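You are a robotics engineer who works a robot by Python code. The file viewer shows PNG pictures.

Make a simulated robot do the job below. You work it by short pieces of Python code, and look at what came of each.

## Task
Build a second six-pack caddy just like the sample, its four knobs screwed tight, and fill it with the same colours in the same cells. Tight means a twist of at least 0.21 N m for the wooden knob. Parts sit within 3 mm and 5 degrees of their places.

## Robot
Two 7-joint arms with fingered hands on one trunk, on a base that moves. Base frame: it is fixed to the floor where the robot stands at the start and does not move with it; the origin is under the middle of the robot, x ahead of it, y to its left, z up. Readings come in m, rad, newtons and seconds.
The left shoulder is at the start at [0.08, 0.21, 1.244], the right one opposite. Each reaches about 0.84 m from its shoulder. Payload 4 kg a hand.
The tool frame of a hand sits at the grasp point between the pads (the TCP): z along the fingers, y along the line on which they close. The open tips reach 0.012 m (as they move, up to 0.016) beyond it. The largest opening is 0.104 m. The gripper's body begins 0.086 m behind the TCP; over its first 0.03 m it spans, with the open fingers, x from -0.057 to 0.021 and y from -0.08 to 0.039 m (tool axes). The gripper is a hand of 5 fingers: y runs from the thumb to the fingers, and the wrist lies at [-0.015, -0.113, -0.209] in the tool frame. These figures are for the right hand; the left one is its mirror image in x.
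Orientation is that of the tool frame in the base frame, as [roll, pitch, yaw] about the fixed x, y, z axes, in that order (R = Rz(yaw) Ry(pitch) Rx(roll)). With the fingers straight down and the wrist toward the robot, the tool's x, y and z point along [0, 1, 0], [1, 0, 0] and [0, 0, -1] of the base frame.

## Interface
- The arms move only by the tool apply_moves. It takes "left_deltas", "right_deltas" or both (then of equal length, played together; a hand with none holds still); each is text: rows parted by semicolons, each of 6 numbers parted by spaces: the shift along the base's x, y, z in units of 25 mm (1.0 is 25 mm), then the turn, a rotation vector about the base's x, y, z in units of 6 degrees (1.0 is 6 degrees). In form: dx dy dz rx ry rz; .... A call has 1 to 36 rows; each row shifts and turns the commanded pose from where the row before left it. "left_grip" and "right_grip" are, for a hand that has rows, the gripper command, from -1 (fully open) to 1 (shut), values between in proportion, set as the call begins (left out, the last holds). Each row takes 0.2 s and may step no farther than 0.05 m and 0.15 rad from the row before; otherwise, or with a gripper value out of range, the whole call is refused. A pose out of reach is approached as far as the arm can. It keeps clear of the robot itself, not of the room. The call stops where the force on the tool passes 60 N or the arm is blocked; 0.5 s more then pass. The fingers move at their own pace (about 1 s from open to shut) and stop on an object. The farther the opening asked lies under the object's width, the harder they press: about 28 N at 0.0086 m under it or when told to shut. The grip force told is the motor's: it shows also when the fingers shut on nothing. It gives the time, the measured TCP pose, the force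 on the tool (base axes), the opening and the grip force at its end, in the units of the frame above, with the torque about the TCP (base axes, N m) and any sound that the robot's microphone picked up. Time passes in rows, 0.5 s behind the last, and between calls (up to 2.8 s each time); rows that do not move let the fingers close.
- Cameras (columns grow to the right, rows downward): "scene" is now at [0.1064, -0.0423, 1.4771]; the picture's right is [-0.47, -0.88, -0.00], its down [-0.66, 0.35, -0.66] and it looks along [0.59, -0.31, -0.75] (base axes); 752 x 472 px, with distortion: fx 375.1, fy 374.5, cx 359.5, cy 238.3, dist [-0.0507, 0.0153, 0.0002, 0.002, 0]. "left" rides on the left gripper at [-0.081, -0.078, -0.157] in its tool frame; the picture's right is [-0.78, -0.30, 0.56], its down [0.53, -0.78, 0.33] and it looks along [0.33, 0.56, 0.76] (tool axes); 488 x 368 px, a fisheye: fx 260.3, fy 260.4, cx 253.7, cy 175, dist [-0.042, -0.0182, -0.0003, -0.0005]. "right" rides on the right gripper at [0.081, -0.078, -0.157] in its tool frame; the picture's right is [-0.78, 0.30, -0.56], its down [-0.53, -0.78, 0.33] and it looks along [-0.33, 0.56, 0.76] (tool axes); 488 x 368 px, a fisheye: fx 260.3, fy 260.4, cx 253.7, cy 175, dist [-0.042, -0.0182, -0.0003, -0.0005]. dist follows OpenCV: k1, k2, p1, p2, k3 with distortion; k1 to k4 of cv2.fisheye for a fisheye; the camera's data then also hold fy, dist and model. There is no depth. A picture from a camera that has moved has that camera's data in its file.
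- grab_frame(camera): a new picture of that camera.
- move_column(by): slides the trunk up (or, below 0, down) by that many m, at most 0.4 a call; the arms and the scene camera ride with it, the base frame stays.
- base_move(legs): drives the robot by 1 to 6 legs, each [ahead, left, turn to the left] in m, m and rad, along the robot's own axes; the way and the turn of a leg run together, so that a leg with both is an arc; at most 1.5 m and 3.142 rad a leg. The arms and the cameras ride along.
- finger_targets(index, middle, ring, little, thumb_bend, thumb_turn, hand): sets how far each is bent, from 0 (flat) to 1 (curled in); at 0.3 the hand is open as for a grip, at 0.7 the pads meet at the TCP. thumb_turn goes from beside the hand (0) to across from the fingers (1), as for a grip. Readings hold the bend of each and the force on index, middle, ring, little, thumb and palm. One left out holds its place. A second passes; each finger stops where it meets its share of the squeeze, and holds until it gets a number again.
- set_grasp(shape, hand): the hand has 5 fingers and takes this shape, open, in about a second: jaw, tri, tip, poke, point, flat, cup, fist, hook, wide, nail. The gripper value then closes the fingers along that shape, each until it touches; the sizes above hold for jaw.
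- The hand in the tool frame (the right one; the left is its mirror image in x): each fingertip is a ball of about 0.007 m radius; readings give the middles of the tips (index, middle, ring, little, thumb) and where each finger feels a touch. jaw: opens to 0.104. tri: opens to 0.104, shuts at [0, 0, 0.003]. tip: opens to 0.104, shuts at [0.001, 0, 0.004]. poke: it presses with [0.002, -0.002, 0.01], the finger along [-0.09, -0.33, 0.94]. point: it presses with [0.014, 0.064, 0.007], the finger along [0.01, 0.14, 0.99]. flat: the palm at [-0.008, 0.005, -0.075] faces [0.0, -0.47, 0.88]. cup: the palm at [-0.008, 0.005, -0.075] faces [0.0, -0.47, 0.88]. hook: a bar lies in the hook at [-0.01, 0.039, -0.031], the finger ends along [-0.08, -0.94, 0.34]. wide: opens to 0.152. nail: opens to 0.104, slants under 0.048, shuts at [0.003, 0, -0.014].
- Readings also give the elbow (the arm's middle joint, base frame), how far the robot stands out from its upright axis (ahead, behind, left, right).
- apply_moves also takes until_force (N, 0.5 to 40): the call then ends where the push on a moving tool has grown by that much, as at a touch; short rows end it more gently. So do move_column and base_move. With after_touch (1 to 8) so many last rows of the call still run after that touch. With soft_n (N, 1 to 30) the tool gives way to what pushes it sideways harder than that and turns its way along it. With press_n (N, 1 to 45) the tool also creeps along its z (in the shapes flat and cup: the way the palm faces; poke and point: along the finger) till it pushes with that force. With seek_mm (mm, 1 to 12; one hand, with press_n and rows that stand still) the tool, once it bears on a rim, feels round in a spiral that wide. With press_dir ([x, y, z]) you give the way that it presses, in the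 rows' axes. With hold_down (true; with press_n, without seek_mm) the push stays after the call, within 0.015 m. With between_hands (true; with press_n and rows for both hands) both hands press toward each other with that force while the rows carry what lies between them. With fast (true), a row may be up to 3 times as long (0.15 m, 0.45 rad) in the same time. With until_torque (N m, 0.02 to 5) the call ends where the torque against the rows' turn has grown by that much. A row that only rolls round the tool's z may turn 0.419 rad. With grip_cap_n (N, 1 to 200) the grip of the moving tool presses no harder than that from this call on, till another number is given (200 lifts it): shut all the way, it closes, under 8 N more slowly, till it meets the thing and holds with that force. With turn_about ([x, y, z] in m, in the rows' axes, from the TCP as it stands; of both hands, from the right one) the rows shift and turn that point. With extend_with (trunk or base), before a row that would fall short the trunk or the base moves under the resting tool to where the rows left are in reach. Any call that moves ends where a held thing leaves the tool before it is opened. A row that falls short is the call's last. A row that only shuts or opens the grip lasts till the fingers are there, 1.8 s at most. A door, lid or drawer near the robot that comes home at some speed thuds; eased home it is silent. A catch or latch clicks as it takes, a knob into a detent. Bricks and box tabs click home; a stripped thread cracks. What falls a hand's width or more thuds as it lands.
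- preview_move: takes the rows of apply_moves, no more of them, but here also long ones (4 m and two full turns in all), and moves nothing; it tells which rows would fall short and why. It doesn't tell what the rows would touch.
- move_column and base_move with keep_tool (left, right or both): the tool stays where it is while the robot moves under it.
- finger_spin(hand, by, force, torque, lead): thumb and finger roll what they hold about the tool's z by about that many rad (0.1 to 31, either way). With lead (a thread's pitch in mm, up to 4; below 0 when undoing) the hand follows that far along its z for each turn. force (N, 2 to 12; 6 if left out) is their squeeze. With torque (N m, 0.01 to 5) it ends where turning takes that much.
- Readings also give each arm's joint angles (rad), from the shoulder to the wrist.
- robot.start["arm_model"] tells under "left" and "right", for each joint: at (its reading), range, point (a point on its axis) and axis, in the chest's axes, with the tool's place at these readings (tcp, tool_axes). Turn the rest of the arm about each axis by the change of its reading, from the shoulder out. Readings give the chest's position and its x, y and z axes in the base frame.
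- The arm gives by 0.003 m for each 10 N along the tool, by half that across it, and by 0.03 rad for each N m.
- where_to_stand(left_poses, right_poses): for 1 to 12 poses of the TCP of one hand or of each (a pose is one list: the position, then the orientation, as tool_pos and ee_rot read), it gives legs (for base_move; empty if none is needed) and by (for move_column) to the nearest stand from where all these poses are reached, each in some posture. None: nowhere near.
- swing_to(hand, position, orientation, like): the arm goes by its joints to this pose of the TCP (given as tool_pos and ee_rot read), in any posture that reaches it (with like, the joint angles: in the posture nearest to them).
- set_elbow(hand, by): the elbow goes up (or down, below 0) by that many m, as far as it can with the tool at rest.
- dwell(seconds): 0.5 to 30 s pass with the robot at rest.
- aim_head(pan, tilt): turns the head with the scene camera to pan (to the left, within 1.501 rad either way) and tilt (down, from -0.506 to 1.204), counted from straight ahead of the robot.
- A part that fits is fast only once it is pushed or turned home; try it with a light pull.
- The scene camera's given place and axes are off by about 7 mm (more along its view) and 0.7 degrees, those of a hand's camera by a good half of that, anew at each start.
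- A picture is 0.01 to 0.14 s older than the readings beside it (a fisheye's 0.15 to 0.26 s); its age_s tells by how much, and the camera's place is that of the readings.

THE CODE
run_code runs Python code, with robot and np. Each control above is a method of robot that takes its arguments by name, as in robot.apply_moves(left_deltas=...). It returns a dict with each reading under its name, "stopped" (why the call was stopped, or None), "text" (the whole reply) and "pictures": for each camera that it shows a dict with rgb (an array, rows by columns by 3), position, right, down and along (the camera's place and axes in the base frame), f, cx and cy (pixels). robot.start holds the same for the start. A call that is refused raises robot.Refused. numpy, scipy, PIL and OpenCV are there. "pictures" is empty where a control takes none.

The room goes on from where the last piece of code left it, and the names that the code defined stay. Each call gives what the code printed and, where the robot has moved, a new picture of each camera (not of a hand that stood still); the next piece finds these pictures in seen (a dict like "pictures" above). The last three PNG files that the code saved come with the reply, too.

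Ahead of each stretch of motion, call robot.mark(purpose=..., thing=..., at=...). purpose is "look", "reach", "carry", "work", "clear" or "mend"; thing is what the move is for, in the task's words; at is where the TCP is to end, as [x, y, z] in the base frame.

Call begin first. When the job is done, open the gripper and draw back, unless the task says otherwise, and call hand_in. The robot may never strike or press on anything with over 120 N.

Request:
begin()

```text
The code runs in /workdir/runs/start0.
t: 0.0
left_tool_pos: [0.4259, -0.041, 1.0836]
left_ee_rot: [-3.139, 0.0, 1.572]
left_ft_force: [-0.1, 0.1, -1.3]
left_torque: [-0.01, -0.02, 0.01]
left_finger_gap: 0.1039
left_grip_force: 0.1
left_shape: jaw
left_bend: [0.3, 0.3, 0.3, 0.3, 0.3, 0.97]
left_finger forces: [0.1, 0.0, 0.0, 0.0, 0.0, 0.0]
left_fingertips: [[-0.0063, 0.0581, 0.0029], [0.0106, 0.0593, 0.0041], [0.0284, 0.0606, -0.0004], [0.0428, 0.0567, -0.0188], [-0.0007, -0.0587, 0.0021]]
left_joint angles: [-0.986, 0.82, 0.241, 1.836, -0.684, -2.011, 0.276]
left_elbow: [0.1886, 0.0344, 1.0242]
right_tool_pos: [0.3308, -0.4274, 1.1569]
right_ee_rot: [-3.14, -0.003, 1.572]
right_ft_force: [0.2, 0.2, 0.3]
right_torque: [-0.01, 0.01, 0.0]
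right_finger_gap: 0.104
right_grip_force: 0.1
right_shape: jaw
right_bend: [0.3, 0.3, 0.3, 0.3, 0.3, 0.97]
right_finger forces: [0.1, 0.1, 0.1, 0.0, 0.1, 0.1]
right_fingertips: [[0.0058, 0.0582, 0.0041], [-0.011, 0.0591, 0.0036], [-0.0276, 0.059, -0.0005], [-0.0433, 0.0574, -0.0189], [-0.0004, -0.0581, 0.0017]]
right_joint angles: [-1.56, -1.161, 2.55, 1.984, 1.381, -1.957, 0.066]
right_elbow: [0.069, -0.4779, 1.1111]
trunk travel left (down, up): [-0.619, 0.221]
robot x, y, heading: [0.0023, 0.0014, 0.001]
stands out: [0.502, 0.27, 0.299, 0.545]
chest position: [0.0007, -0.0019, 1.2448]
chest axes: [[1.0, 0.0, -0.0017], [0.0, 1.0, 0.0018], [0.0017, -0.0018, 1.0]]
head pan, tilt: [-0.492, 0.843]
at 0 s; pictures: scene, right, left
```

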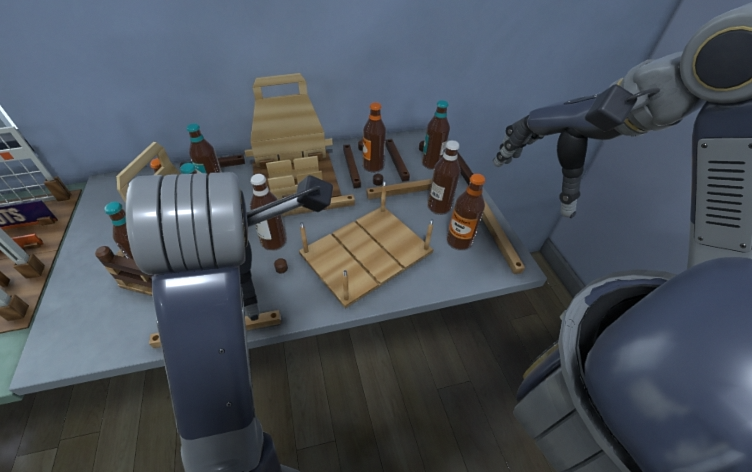

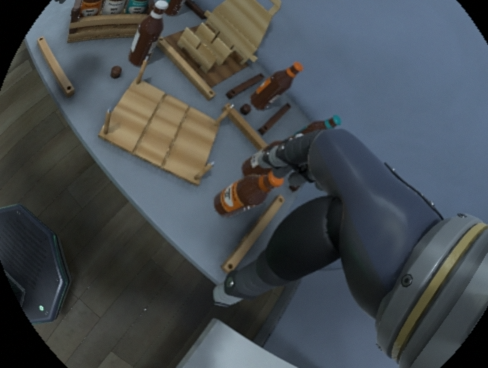

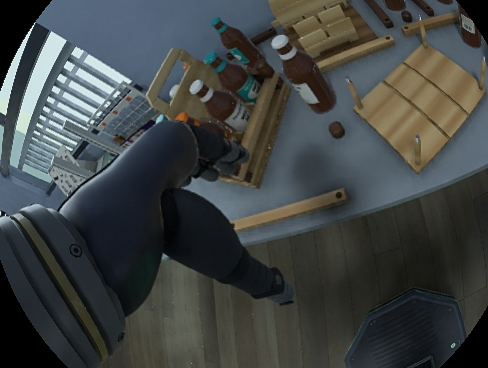

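```python
from PIL import Image
import cv2, os, json
print(robot.start.keys())
for k,v in robot.start['pictures'].items():
    print(k,{a:(b if a!='rgb' else b.shape) for a,b in v.items()})
print(robot.start['arm_model'])
def save(pic,name,box=None,s=3):
    im=Image.fromarray(pic['rgb'] if isinstance(pic,dict) else pic)
    if box: im=im.crop(box)
    im=im.resize((int(im.width*s),int(im.height*s)),Image.BICUBIC)
    im.save(name)
P0=robot.start['pictures']
save(P0['scene'],'a.png',(60,50,560,380),3)
save(P0['left'],'b.png',(100,0,488,260),4)
save(P0['right'],'c.png',(0,0,388,290),4)
```

```text
dict_keys(['stopped', 'text', 't', 'left_tool_pos', 'left_ee_rot', 'left_ft_force', 'left_torque', 'left_finger_gap', 'left_grip_force', 'left_shape', 'left_bend', 'left_finger forces', 'left_fingertips', 'left_joint angles', 'left_elbow', 'right_tool_pos', 'right_ee_rot', 'right_ft_force', 'right_torque', 'right_finger_gap', 'right_grip_force', 'right_shape', 'right_bend', 'right_finger forces', 'right_fingertips', 'right_joint angles', 'right_elbow', 'trunk travel left (down, up)', 'robot x, y, heading', 'stands out', 'chest position', 'chest axes', 'head pan, tilt', 'pictures', 'arm_model'])
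scene {'position': array([ 0.1064, -0.0423,  1.4771]), 'right': array([-4.721e-01, -8.816e-01, -8.000e-04]), 'down': array([-0.6594,  0.3537, -0.6633]), 'along': array([ 0.5851, -0.3126, -0.7483]), 'f': 375.1, 'cx': 359.5, 'cy': 238.3, 'fy': 374.5, 'dist': array([-0.0507,  0.0153,  0.0002,  0.002 ,  0.    ]), 'model': 'radial', 'age_s': 0.03, 'rgb': (472, 752, 3)}
right {'position': array([ 0.2529, -0.3475,  1.3152]), 'right': array([ 0.2951, -0.778 ,  0.5547]), 'down': array([-0.778 , -0.5327, -0.3331]), 'along': array([ 0.5546, -0.3333, -0.7625]), 'f': 260.3, 'cx': 253.7, 'cy': 175.0, 'fy': 260.4, 'dist': array([-0.042 , -0.0182, -0.0003, -0.0005]), 'model': 'fisheye', 'age_s': 0.171, 'rgb': (368, 488, 3)}
left {'position': array([ 0.3487, -0.1236,  1.241 ]), 'right': array([-0.2974, -0.7755, -0.5569]), 'down': array([-0.7767,  0.5358, -0.3313]), 'along': array([ 0.5553,  0.334 , -0.7617]), 'f': 260.3, 'cx': 253.7, 'cy': 175.0, 'fy': 260.4, 'dist': array([-0.042 , -0.0182, -0.0003, -0.0005]), 'model': 'fisheye', 'age_s': 0.217, 'rgb': (368, 488, 3)}
{'left': {'at': [-0.98524, 0.82048, 0.24051, 1.83644, -0.68469, -2.01079, 0.27541], 'range': [[-1.8675, 1.8675], [-1.15192, 2.16421], [-2.56563, 2.56563], [0.03491, 2.56563], [-2.86234, 2.86234], [-2.00713, 2.00713], [-3.00197, 3.00197]], 'point': [[0.0778, 0.2124, 0.0698], [0.0779, 0.2123, -0.0002], [0.1144, 0.1573, -0.0614], [0.1883, 0.0374, -0.2184], [0.2195, 0.028, -0.1259], [0.3086, -0.0218, 0.0507], [0.3509, -0.0219, -0.0051]], 'axis': [[-0.0017, 0.0018, 1.0], [-0.8334, -0.5526, -0.0004], [-0.4054, 0.6109, 0.68], [-0.72, -0.6717, 0.1743], [-0.4371, 0.2439, -0.8657], [-0.2169, -0.9627, -0.1617], [-0.6036, 0.0021, 0.7973]], 'slides': [False, False, False, False, False, False, False], 'tcp': [0.4226, -0.0373, -0.1582], 'tool_axes':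 [[0.0, 1.0, -0.0026], [1.0, 0.0, 0.0023], [0.0023, -0.0026, -1.0]]}, 'right': {'at': [-1.55998, -1.16099, 2.54975, 1.98461, 1.37968, -1.95704, 0.06562], 'range': [[-1.8675, 1.8675], [-1.15192, 2.16421], [-2.56563, 2.56563], [0.03491, 2.56563], [-2.86234, 2.86234], [-2.00713, 2.00713], [-3.00197, 3.00197]], 'point': [[0.0778, -0.2076, 0.0706], [0.0779, -0.2077, 0.0006], [0.0771, -0.2903, -0.0351], [0.0641, -0.4764, -0.1337], [0.1088, -0.4509, -0.0502], [0.2129, -0.4382, 0.1248], [0.2551, -0.4384, 0.069]], 'axis': [[0.0017, -0.0018, -1.0], [0.9999, -0.0107, 0.0017], [-0.0092, -0.9179, -0.3968], [-0.8331, -0.2124, 0.5107], [0.5101, 0.0621, 0.8579], [0.0518, -0.9978, 0.0414], [0.6032, -0.0018, -0.7976]], 'slides': [False, False, False, False, False, False, False], 'tcp': [0.3267, -0.4237, -0.0842], 'tool_axes': [[0.0005, 1.0, -0.0018], [1.0, -0.0005, 0.0017], [0.0017, -0.0018, -1.0]]}}
at 0 s; pictures: a.png, b.png, c.png
```

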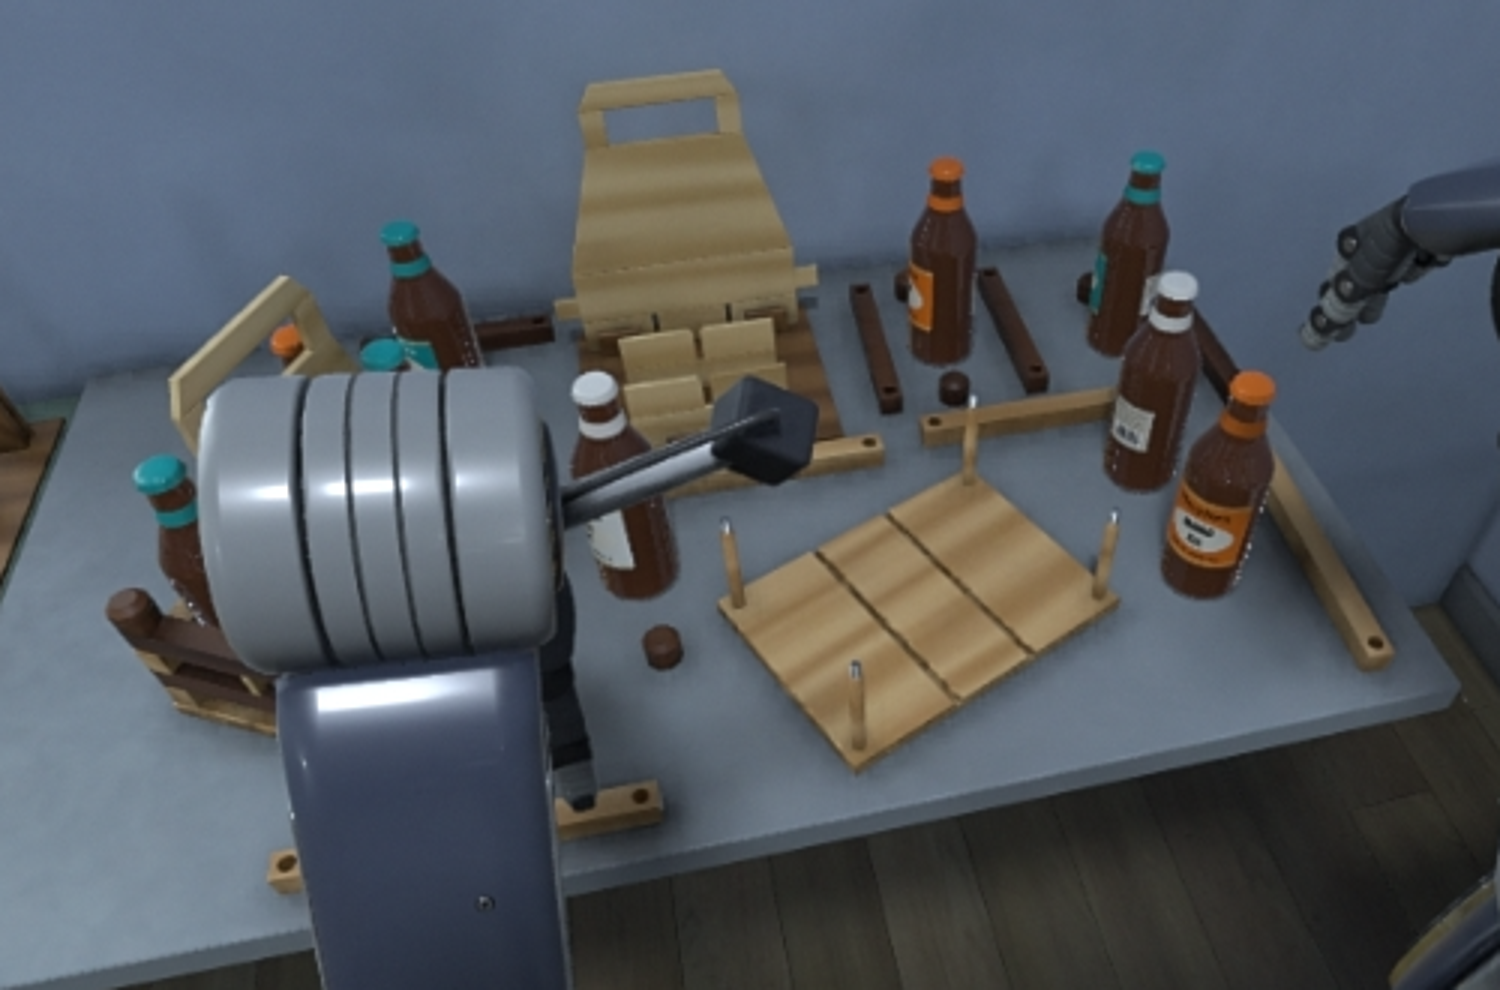

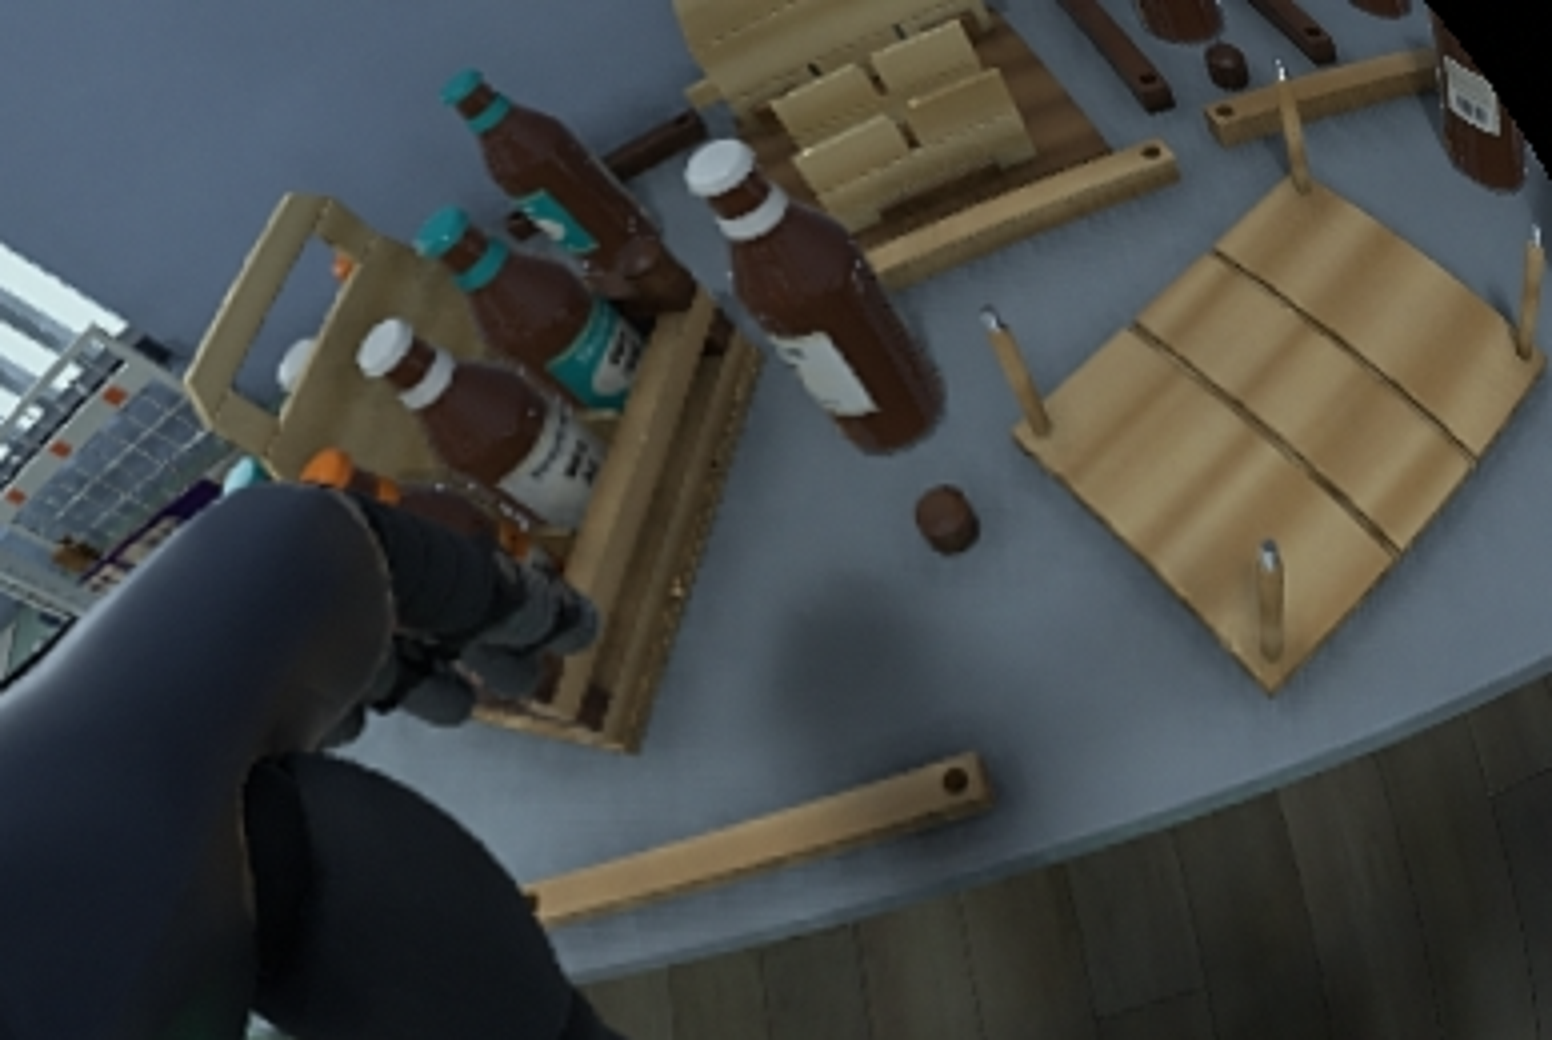

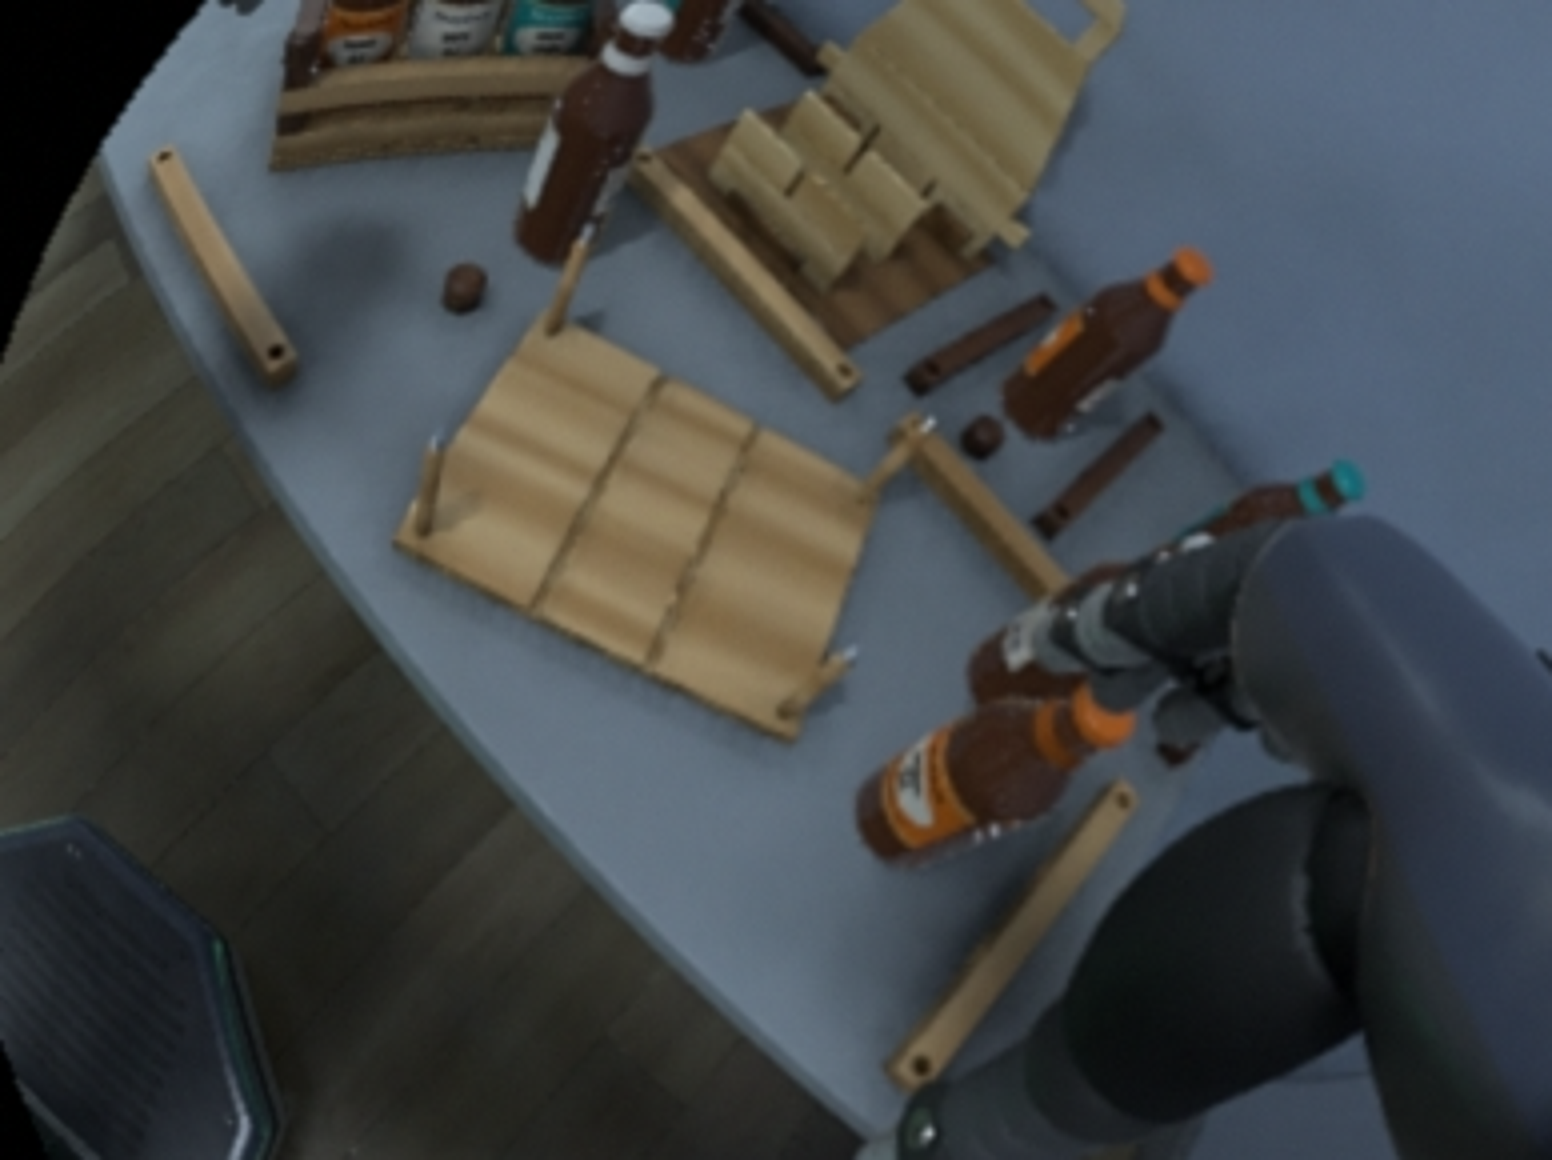

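```python
np.set_printoptions(precision=4,suppress=True,linewidth=160)
from scipy.spatial.transform import Rotation as Rot
from scipy.optimize import least_squares
def Kof(p): return np.array([[p['f'],0,p['cx']],[0,p['fy'],p['cy']],[0,0,1.]])
def Rof(p):
    M=np.stack([p['right'],p['down'],p['along']],1).astype(float)
    u,s,vt=np.linalg.svd(M); return u@vt
def ray(p,uv):
    pt=np.array(uv,float).reshape(-1,1,2)
    if p['model']=='fisheye': n=cv2.fisheye.undistortPoints(pt,Kof(p),np.array(p['dist'],float).reshape(4,1))
    else: n=cv2.undistortPointsIter(pt,Kof(p),np.array(p['dist'],float),None,None,(3,50,1e-9))
    n=n.reshape(-1,2); d=np.c_[n,np.ones(len(n))]@Rof(p).T
    d/=np.linalg.norm(d,axis=1,keepdims=True)
    return d[0] if np.ndim(uv)==1 else d
def proj(p,X):
    X=np.array(X,float); one=X.ndim==1
    c=(X.reshape(-1,3)-p['position'])@Rof(p)
    if p['model']=='fisheye':
        r=np.hypot(c[:,0],c[:,1])+1e-12; th=np.arctan2(r,c[:,2]); k=p['dist']
        td=th*(1+k[0]*th**2+k[1]*th**4+k[2]*th**6+k[3]*th**8)
        x=c[:,0]/r*td; y=c[:,1]/r*td
    else:
        a=c[:,0]/c[:,2]; b=c[:,1]/c[:,2]; r2=a*a+b*b; k=p['dist']
        f=1+k[0]*r2+k[1]*r2**2+k[4]*r2**3
        x=a*f+2*k[2]*a*b+k[3]*(r2+2*a*a); y=b*f+k[2]*(r2+2*b*b)+2*k[3]*a*b
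    o=np.c_[p['f']*x+p['cx'],p['fy']*y+p['cy']]
    return o[0] if one else o
def onz(p,uv,z):
    d=ray(p,uv); 
    if d.ndim==1: return p['position']+d*(z-p['position'][2])/d[2]
    return p['position']+d*((z-p['position'][2])/d[:,2])[:,None]
def tri(obs):
    A=np.zeros((3,3));b=np.zeros(3)
    for p,uv in obs:
        d=ray(p,uv);M=np.eye(3)-np.outer(d,d);A+=M;b+=M@p['position']
    X=np.linalg.solve(A,b)
    return X,[np.round(proj(p,X)-uv,1).tolist() for p,uv in obs]
def cs(x,y): return np.array([60+(x+.5)/3-.5,50+(y+.5)/3-.5])
def cl(x,y): return np.array([100+(x+.5)/4-.5,(y+.5)/4-.5])
def cr(x,y): return np.array([(x+.5)/4-.5,(y+.5)/4-.5])
S,L,R=P0['scene'],P0['left'],P0['right']
pts={'tipA':((855,665),(1268,545),(437,440)),'tipB':((726,520),(990,312),(588,228)),'tipC':((973,398),(1280,65),(930,423)),'tipD':((1115,511),(1538,230),(853,650)),
'footA':((858,745),(1271,655),(424,530)),'footB':((738,604),(1040,430),(553,330)),'footC':((969,482),(1303,190),(866,497)),'footD':((1100,596),(1524,353),(787,712)),
'railhole1':((640,796),(955,780),(276,351)),'railhole2':((869,442),(1152,152),(845,370)),'rail3':((932,423),(1222,110),(912,428)),'knob1':((662,640),(945,510),(466,283)),
'knob2':((954,383),(1226,62),(985,432)),'capW':((595,385),(720,162),(648,16)),'dark1':((889,392),(1148,78),(932,369))}
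for k,(a,b,c) in pts.items():
    print(k,*tri([(S,cs(*a)),(L,cl(*b)),(R,cr(*c))]))
```

```text
tipA [ 0.484  -0.2182  0.9174] [[2.6, -0.7], [-2.3, 2.5], [0.5, -0.9]]
tipB [ 0.6376 -0.1951  0.9188] [[2.1, -1.1], [-2.2, 1.8], [0.0, 0.1]]
tipC [ 0.665  -0.4117  0.9207] [[2.8, -0.6], [-1.1, 1.6], [-0.1, -1.4]]
tipD [ 0.5097 -0.431   0.927 ] [[2.6, -0.5], [-0.8, 1.1], [-0.4, -1.5]]
footA [ 0.4842 -0.2173  0.8273] [[2.3, -0.8], [-2.6, 0.4], [-0.6, 0.4]]
footB [ 0.6437 -0.1949  0.8218] [[1.8, -1.1], [-2.0, 1.4], [-0.1, 0.4]]
footC [ 0.6701 -0.4154  0.8276] [[2.3, -1.3], [-1.5, 1.0], [-0.8, -0.1]]
footD [ 0.5121 -0.4343  0.8352] [[2.1, -1.3], [-1.0, 1.3], [-0.6, -0.5]]
railhole1 [ 0.5148 -0.0716  0.8316] [[1.7, -1.0], [-2.7, 0.8], [-0.1, 1.0]]
railhole2 [ 0.7408 -0.3592  0.839 ] [[2.4, -1.0], [-1.5, 1.5], [-0.3, -0.5]]
rail3 [ 0.7337 -0.4165  0.8421] [[2.6, -1.0], [-0.8, 2.2], [0.1, -1.3]]
knob1 [ 0.6319 -0.1309  0.8286] [[2.0, -0.9], [-2.3, 1.7], [0.3, 0.2]]
knob2 [ 0.7744 -0.4617  0.8377] [[2.4, -0.6], [-1.2, 1.0], [-0.3, -0.8]]
capW [ 0.7154 -0.1429  1.0026] [[2.0, -1.1], [-2.2, 1.9], [0.1, 0.2]]
dark1 [ 0.7941 -0.4073  0.8376] [[2.6, -1.6], [-1.1, 2.0], [-0.3, -0.8]]
at 0 s; pictures: none, as the robot has not moved
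```

```python
zt=0.815
for n,uv in {'frontR':(546,279),'backR':(440,128),'frontL':(10,391),'backL':(88,177),'frontM':(300,331)}.items(): print(n,onz(S,uv,zt))
for n,uv in {'floorcorner':(540,255),'floor2':(565,280)}.items(): print(n,onz(S,uv,0))
last=robot.start
def Rm(rpy): return Rot.from_euler('xyz',rpy)
def pose(h,r=None):
    r=r or last
    return np.array(r[h+'_tool_pos'],float),Rm(r[h+'_ee_rot'])
def down(yawdeg,tilt=0,side=0):
    # fingers down; tool y (thumb->fingers) heading yawdeg in base; tilt>0: fingers lean toward +y tool; side: about tool y
    B=Rot.from_matrix(np.array([[0,1,0],[1,0,0],[0,0,-1.]]).T)
    return Rot.from_euler('z',yawdeg,degrees=True)*B*Rot.from_euler('x',-tilt,degrees=True)*Rot.from_euler('y',side,degrees=True)
def fmt(rows): return '; '.join(' '.join('%.4f'%v for v in r) for r in rows)
def todelta(ps,Rs):
    return [np.r_[(ps[i+1]-ps[i])/0.025,(Rs[i+1]*Rs[i].inv()).as_rotvec()/np.radians(6)] for i in range(len(ps)-1)]
def path(p0,R0,wps,step=0.035,astep=0.13,n=None,rnd=0.03):
    # wps: list of (pos,Rot); rounded corners, eased ends
    P=[np.array(p0,float)]+[np.array(w[0],float) for w in wps]; Q=[R0]+[w[1] for w in wps]
    dp=[];dq=[]
    for i in range(len(P)-1):
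        rv=(Q[i+1]*Q[i].inv()).as_rotvec()
        c=max(np.linalg.norm(P[i+1]-P[i])/step,np.linalg.norm(rv)/astep,1e-3)
        m=max(1,int(round(c*20)))
        for k in range(m):
            dp.append(P[i]+(P[i+1]-P[i])*k/m); dq.append(Rot.from_rotvec(rv*k/m)*Q[i])
    dp.append(P[-1]);dq.append(Q[-1]);dp=np.array(dp)
    w=int(rnd/step*20)
    if w>1 and len(wps)>1:
        sm=dp.copy()
        for i in range(len(dp)):
            k=min(w,i,len(dp)-1-i); sm[i]=dp[i-k:i+k+1].mean(0)
        dp=sm
    N=n or max(1,int(np.ceil((len(dp)-1)/20*1.15)))
    t=np.linspace(0,1,N+1)
    if N>3: t=t-0.25*np.sin(2*np.pi*t)/(2*np.pi)*1.0
    x=t*(len(dp)-1); ps=[];Rs=[]
    for v in x:
        i=min(int(v),len(dp)-2);f=v-i
        ps.append(dp[i]*(1-f)+dp[i+1]*f); Rs.append(Rot.from_rotvec((dq[i+1]*dq[i].inv()).as_rotvec()*f)*dq[i])
    return ps,Rs
LOG=[]
def show(r,hs=('left','right')):
    print('t',r['t'],'stopped:',r['stopped'])
    for h in hs:
        print(' ',h,'pos',np.array(r[h+'_tool_pos']),'rot',np.array(r[h+'_ee_rot']),'F',r[h+'_ft_force'],'T',r[h+'_torque'],'gap',r[h+'_finger_gap'],'gf',r[h+'_grip_force'],'ff',r[h+'_finger forces'])
def upd(r,hs=('left','right'),q=False):
    global last
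    last=r; LOG.append(r)
    if not q: show(r,hs)
    return r
def mv(h,wps,grip=None,step=0.035,astep=0.13,n=None,rnd=0.03,extra=0,preview=False,start=None,**kw):
    p0,R0=start or pose(h)
    ps,Rs=path(p0,R0,wps,step,astep,n,rnd)
    rows=todelta(ps,Rs)+[np.zeros(6)]*extra
    a={h+'_deltas':fmt(rows)}
    if preview:
        r=robot.preview_move(**a); print(len(rows),r['text']); return r
    if grip is not None: a[h+'_grip']=grip
    return upd(robot.apply_moves(**a,**kw),(h,))
mv('left',[((0.34,0.27,1.10),down(0))],preview=True)
print(robot.where_to_stand(right_poses=[[0.88,-0.45,0.83,3.14,0,1.57],[0.5,-0.43,0.84,3.14,0,1.57]])['text'])
```

```text
frontR [ 0.3287 -0.6195  0.815 ]
backR [ 0.9205 -0.771   0.815 ]
frontL [0.5982 0.4058 0.815 ]
backL [1.1975 0.2544 0.815 ]
frontM [ 0.4663 -0.1032  0.815 ]
floorcorner [ 0.7256 -1.4168  0.    ]
floor2 [ 0.5534 -1.4077  0.    ]
11 every row is in reach
left fingertips at the last pose, as now bent (base frame): [[0.397, 0.265, 1.098], [0.398, 0.282, 1.097], [0.399, 0.299, 1.101], [0.396, 0.314, 1.12], [0.28, 0.271, 1.099]]
legs: [[0.3, -0.075, 0.0]]
by: 0.0
at 0 s; pictures: scene
```

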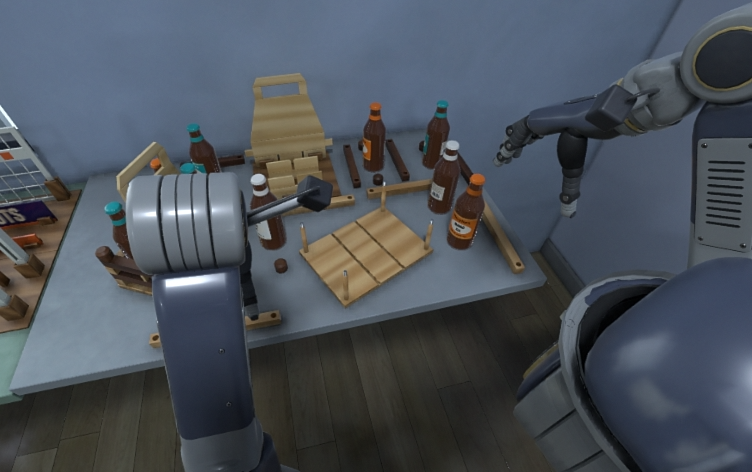

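```python
V={}
def snap(name,cams=('scene','left','right'),n=4):
    for c in cams:
        ps=[robot.grab_frame(camera=c) for i in range(n)]
        p=dict(ps[-1]['pictures'][c])
        p['rgb']=np.clip(np.mean([q['pictures'][c]['rgb'].astype(float) for q in ps],0)+.5,0,255).astype(np.uint8)
        p['cam']=c; p['state']={k:v for k,v in last.items() if k not in('pictures','text','arm_model')}
        V[name+c[0]]=p
    return ps[-1]
r=snap('0'); print(r.keys(), r['text'][:300])
robot.mark(purpose='look',thing='sample caddy',at=[0.42,0.27,1.06])
mv('left',[((0.42,0.27,1.06),down(-15))])
snap('1')
save(V['1s'],'a.png',(60,50,360,380),4)
save(V['1l'],'b.png',None,3)
```

```text
dict_keys(['stopped', 'text', 'taken', 'pictures']) taken
t 3.3 stopped: None
  left pos [0.4201 0.2709 1.0615] rot [-3.141  0.001  1.305] F [-0.9, 0.0, 0.1] T [-0.01, -0.01, 0.0] gap 0.1039 gf 0.0 ff [0.0, 0.0, 0.0, 0.1, 0.0, 0.0]
at 3 s; pictures: scene, left, a.png, b.png
```

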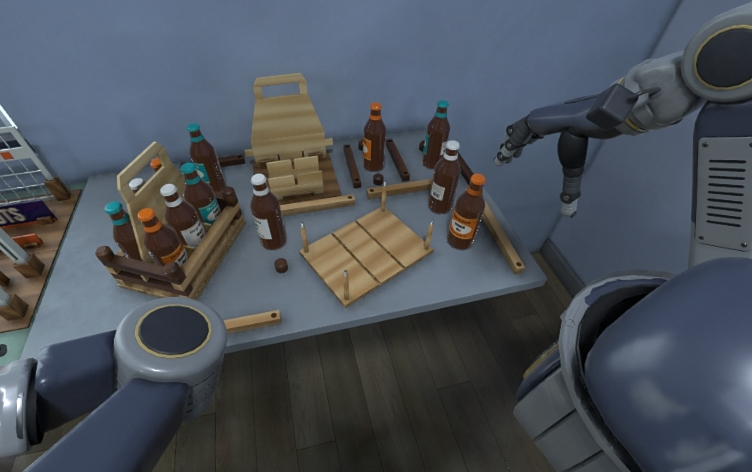

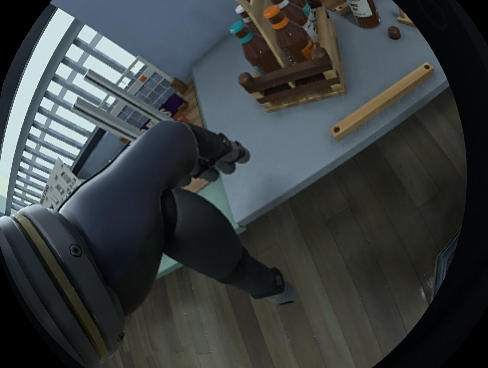

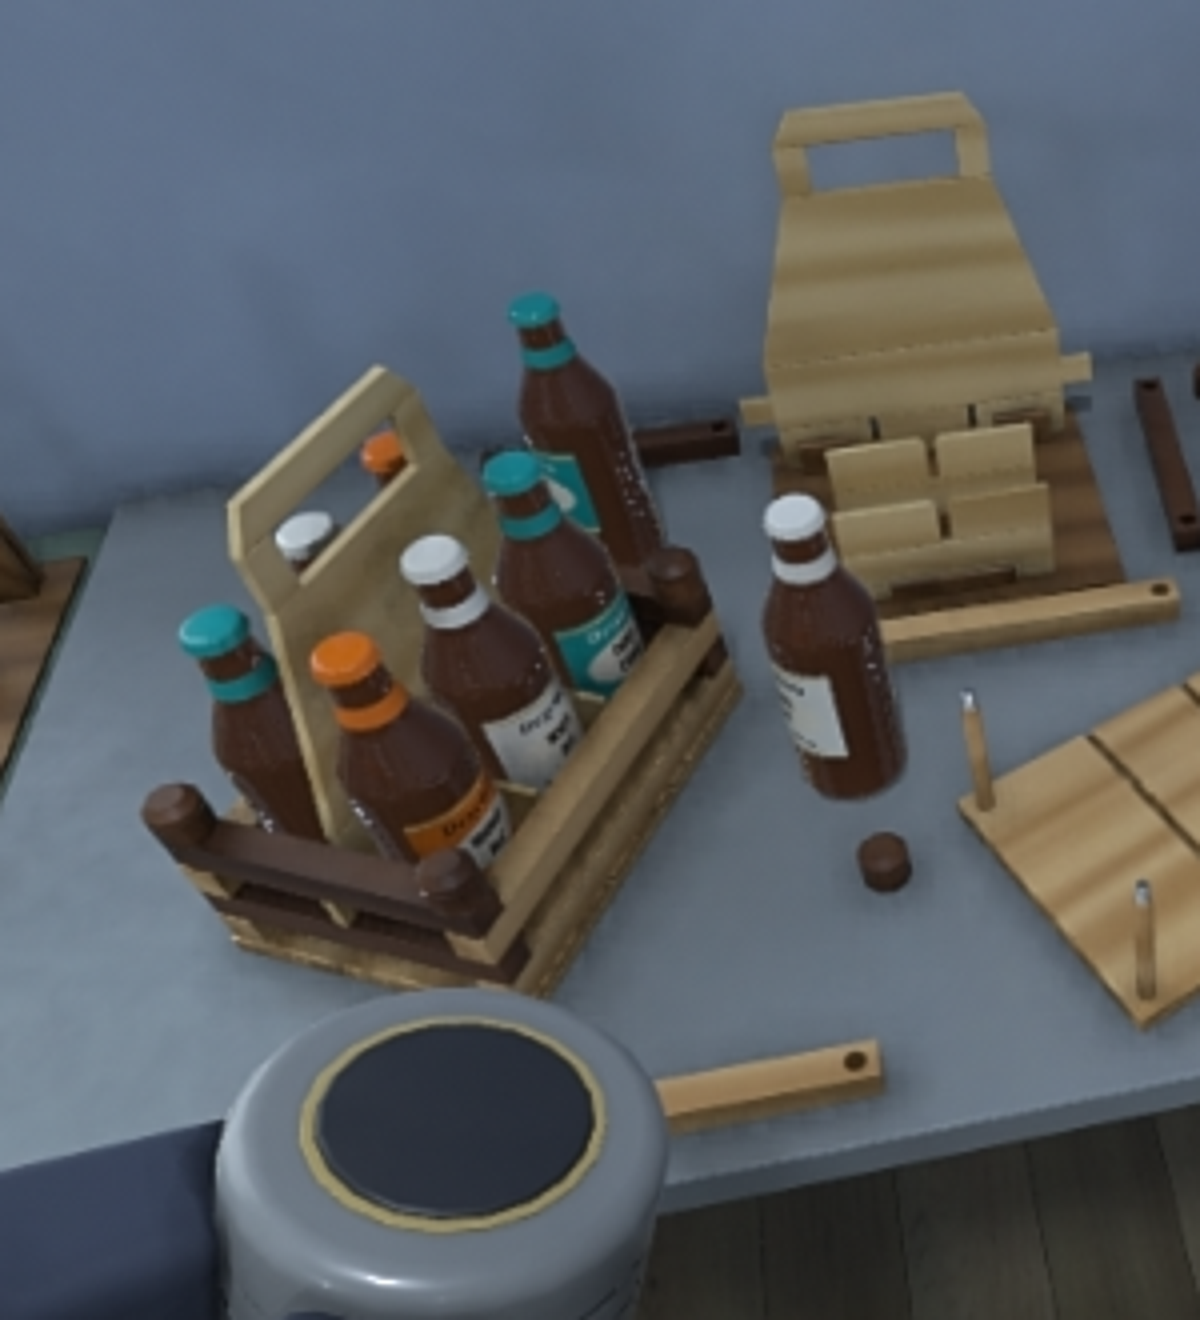

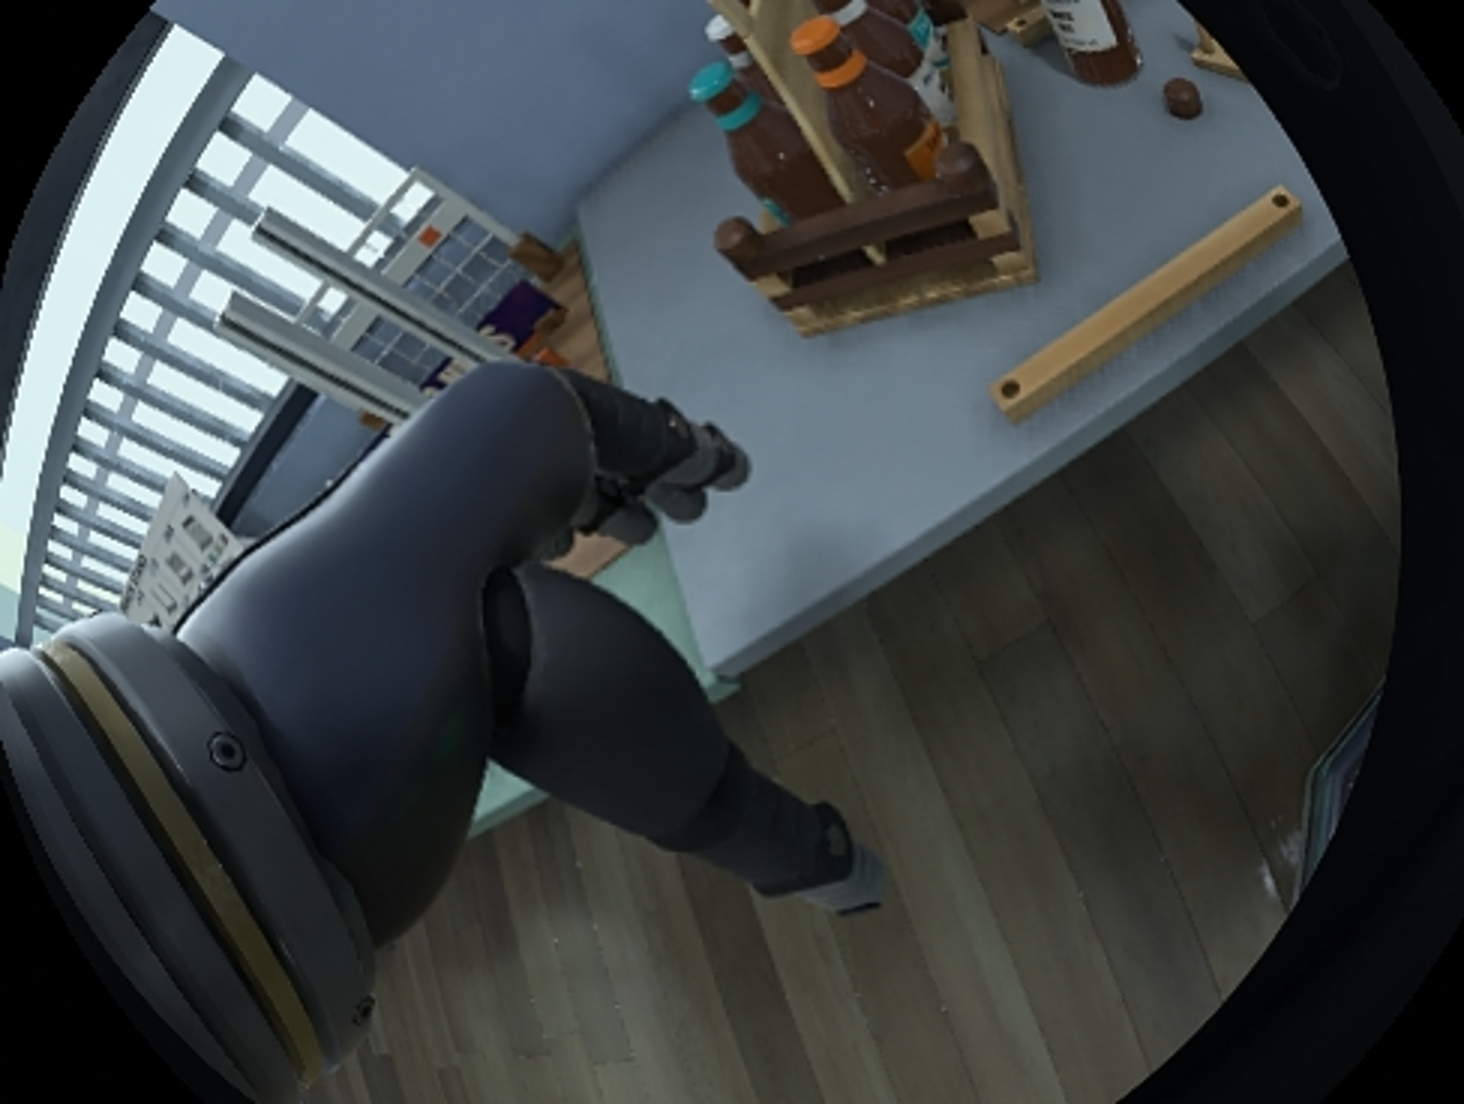

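```python
snap('1',n=12)
def savez(pic,name,box,s=8,gam=0.7):
    a=pic['rgb'] if isinstance(pic,dict) else pic
    a=(255*(a/255.)**gam).astype(np.uint8)
    im=Image.fromarray(a).crop(box); im=im.resize((int(im.width*s),int(im.height*s)),Image.LANCZOS)
    a=np.array(im).copy()
    st=10 if s>=6 else 20
    for x in range((box[0]//st+1)*st,box[2],st):
        X=int((x-box[0]+.5)*s); cv2.line(a,(X,0),(X,8),(255,255,0),1); cv2.putText(a,str(x),(X-14,22),0,0.45,(255,255,0),1)
    for y in range((box[1]//st+1)*st,box[3],st):
        Y=int((y-box[1]+.5)*s); cv2.line(a,(0,Y),(8,Y),(255,255,0),1); cv2.putText(a,str(y),(10,Y+5),0,0.45,(255,255,0),1)
    Image.fromarray(a).save(name)
savez(V['1s'],'a.png',(215,110,375,225),9)
savez(V['1s'],'b.png',(335,90,535,280),7)
savez(V['1l'],'c.png',(220,0,445,150),7)
```

```text
at 3 s; pictures: a.png, b.png, c.png
```

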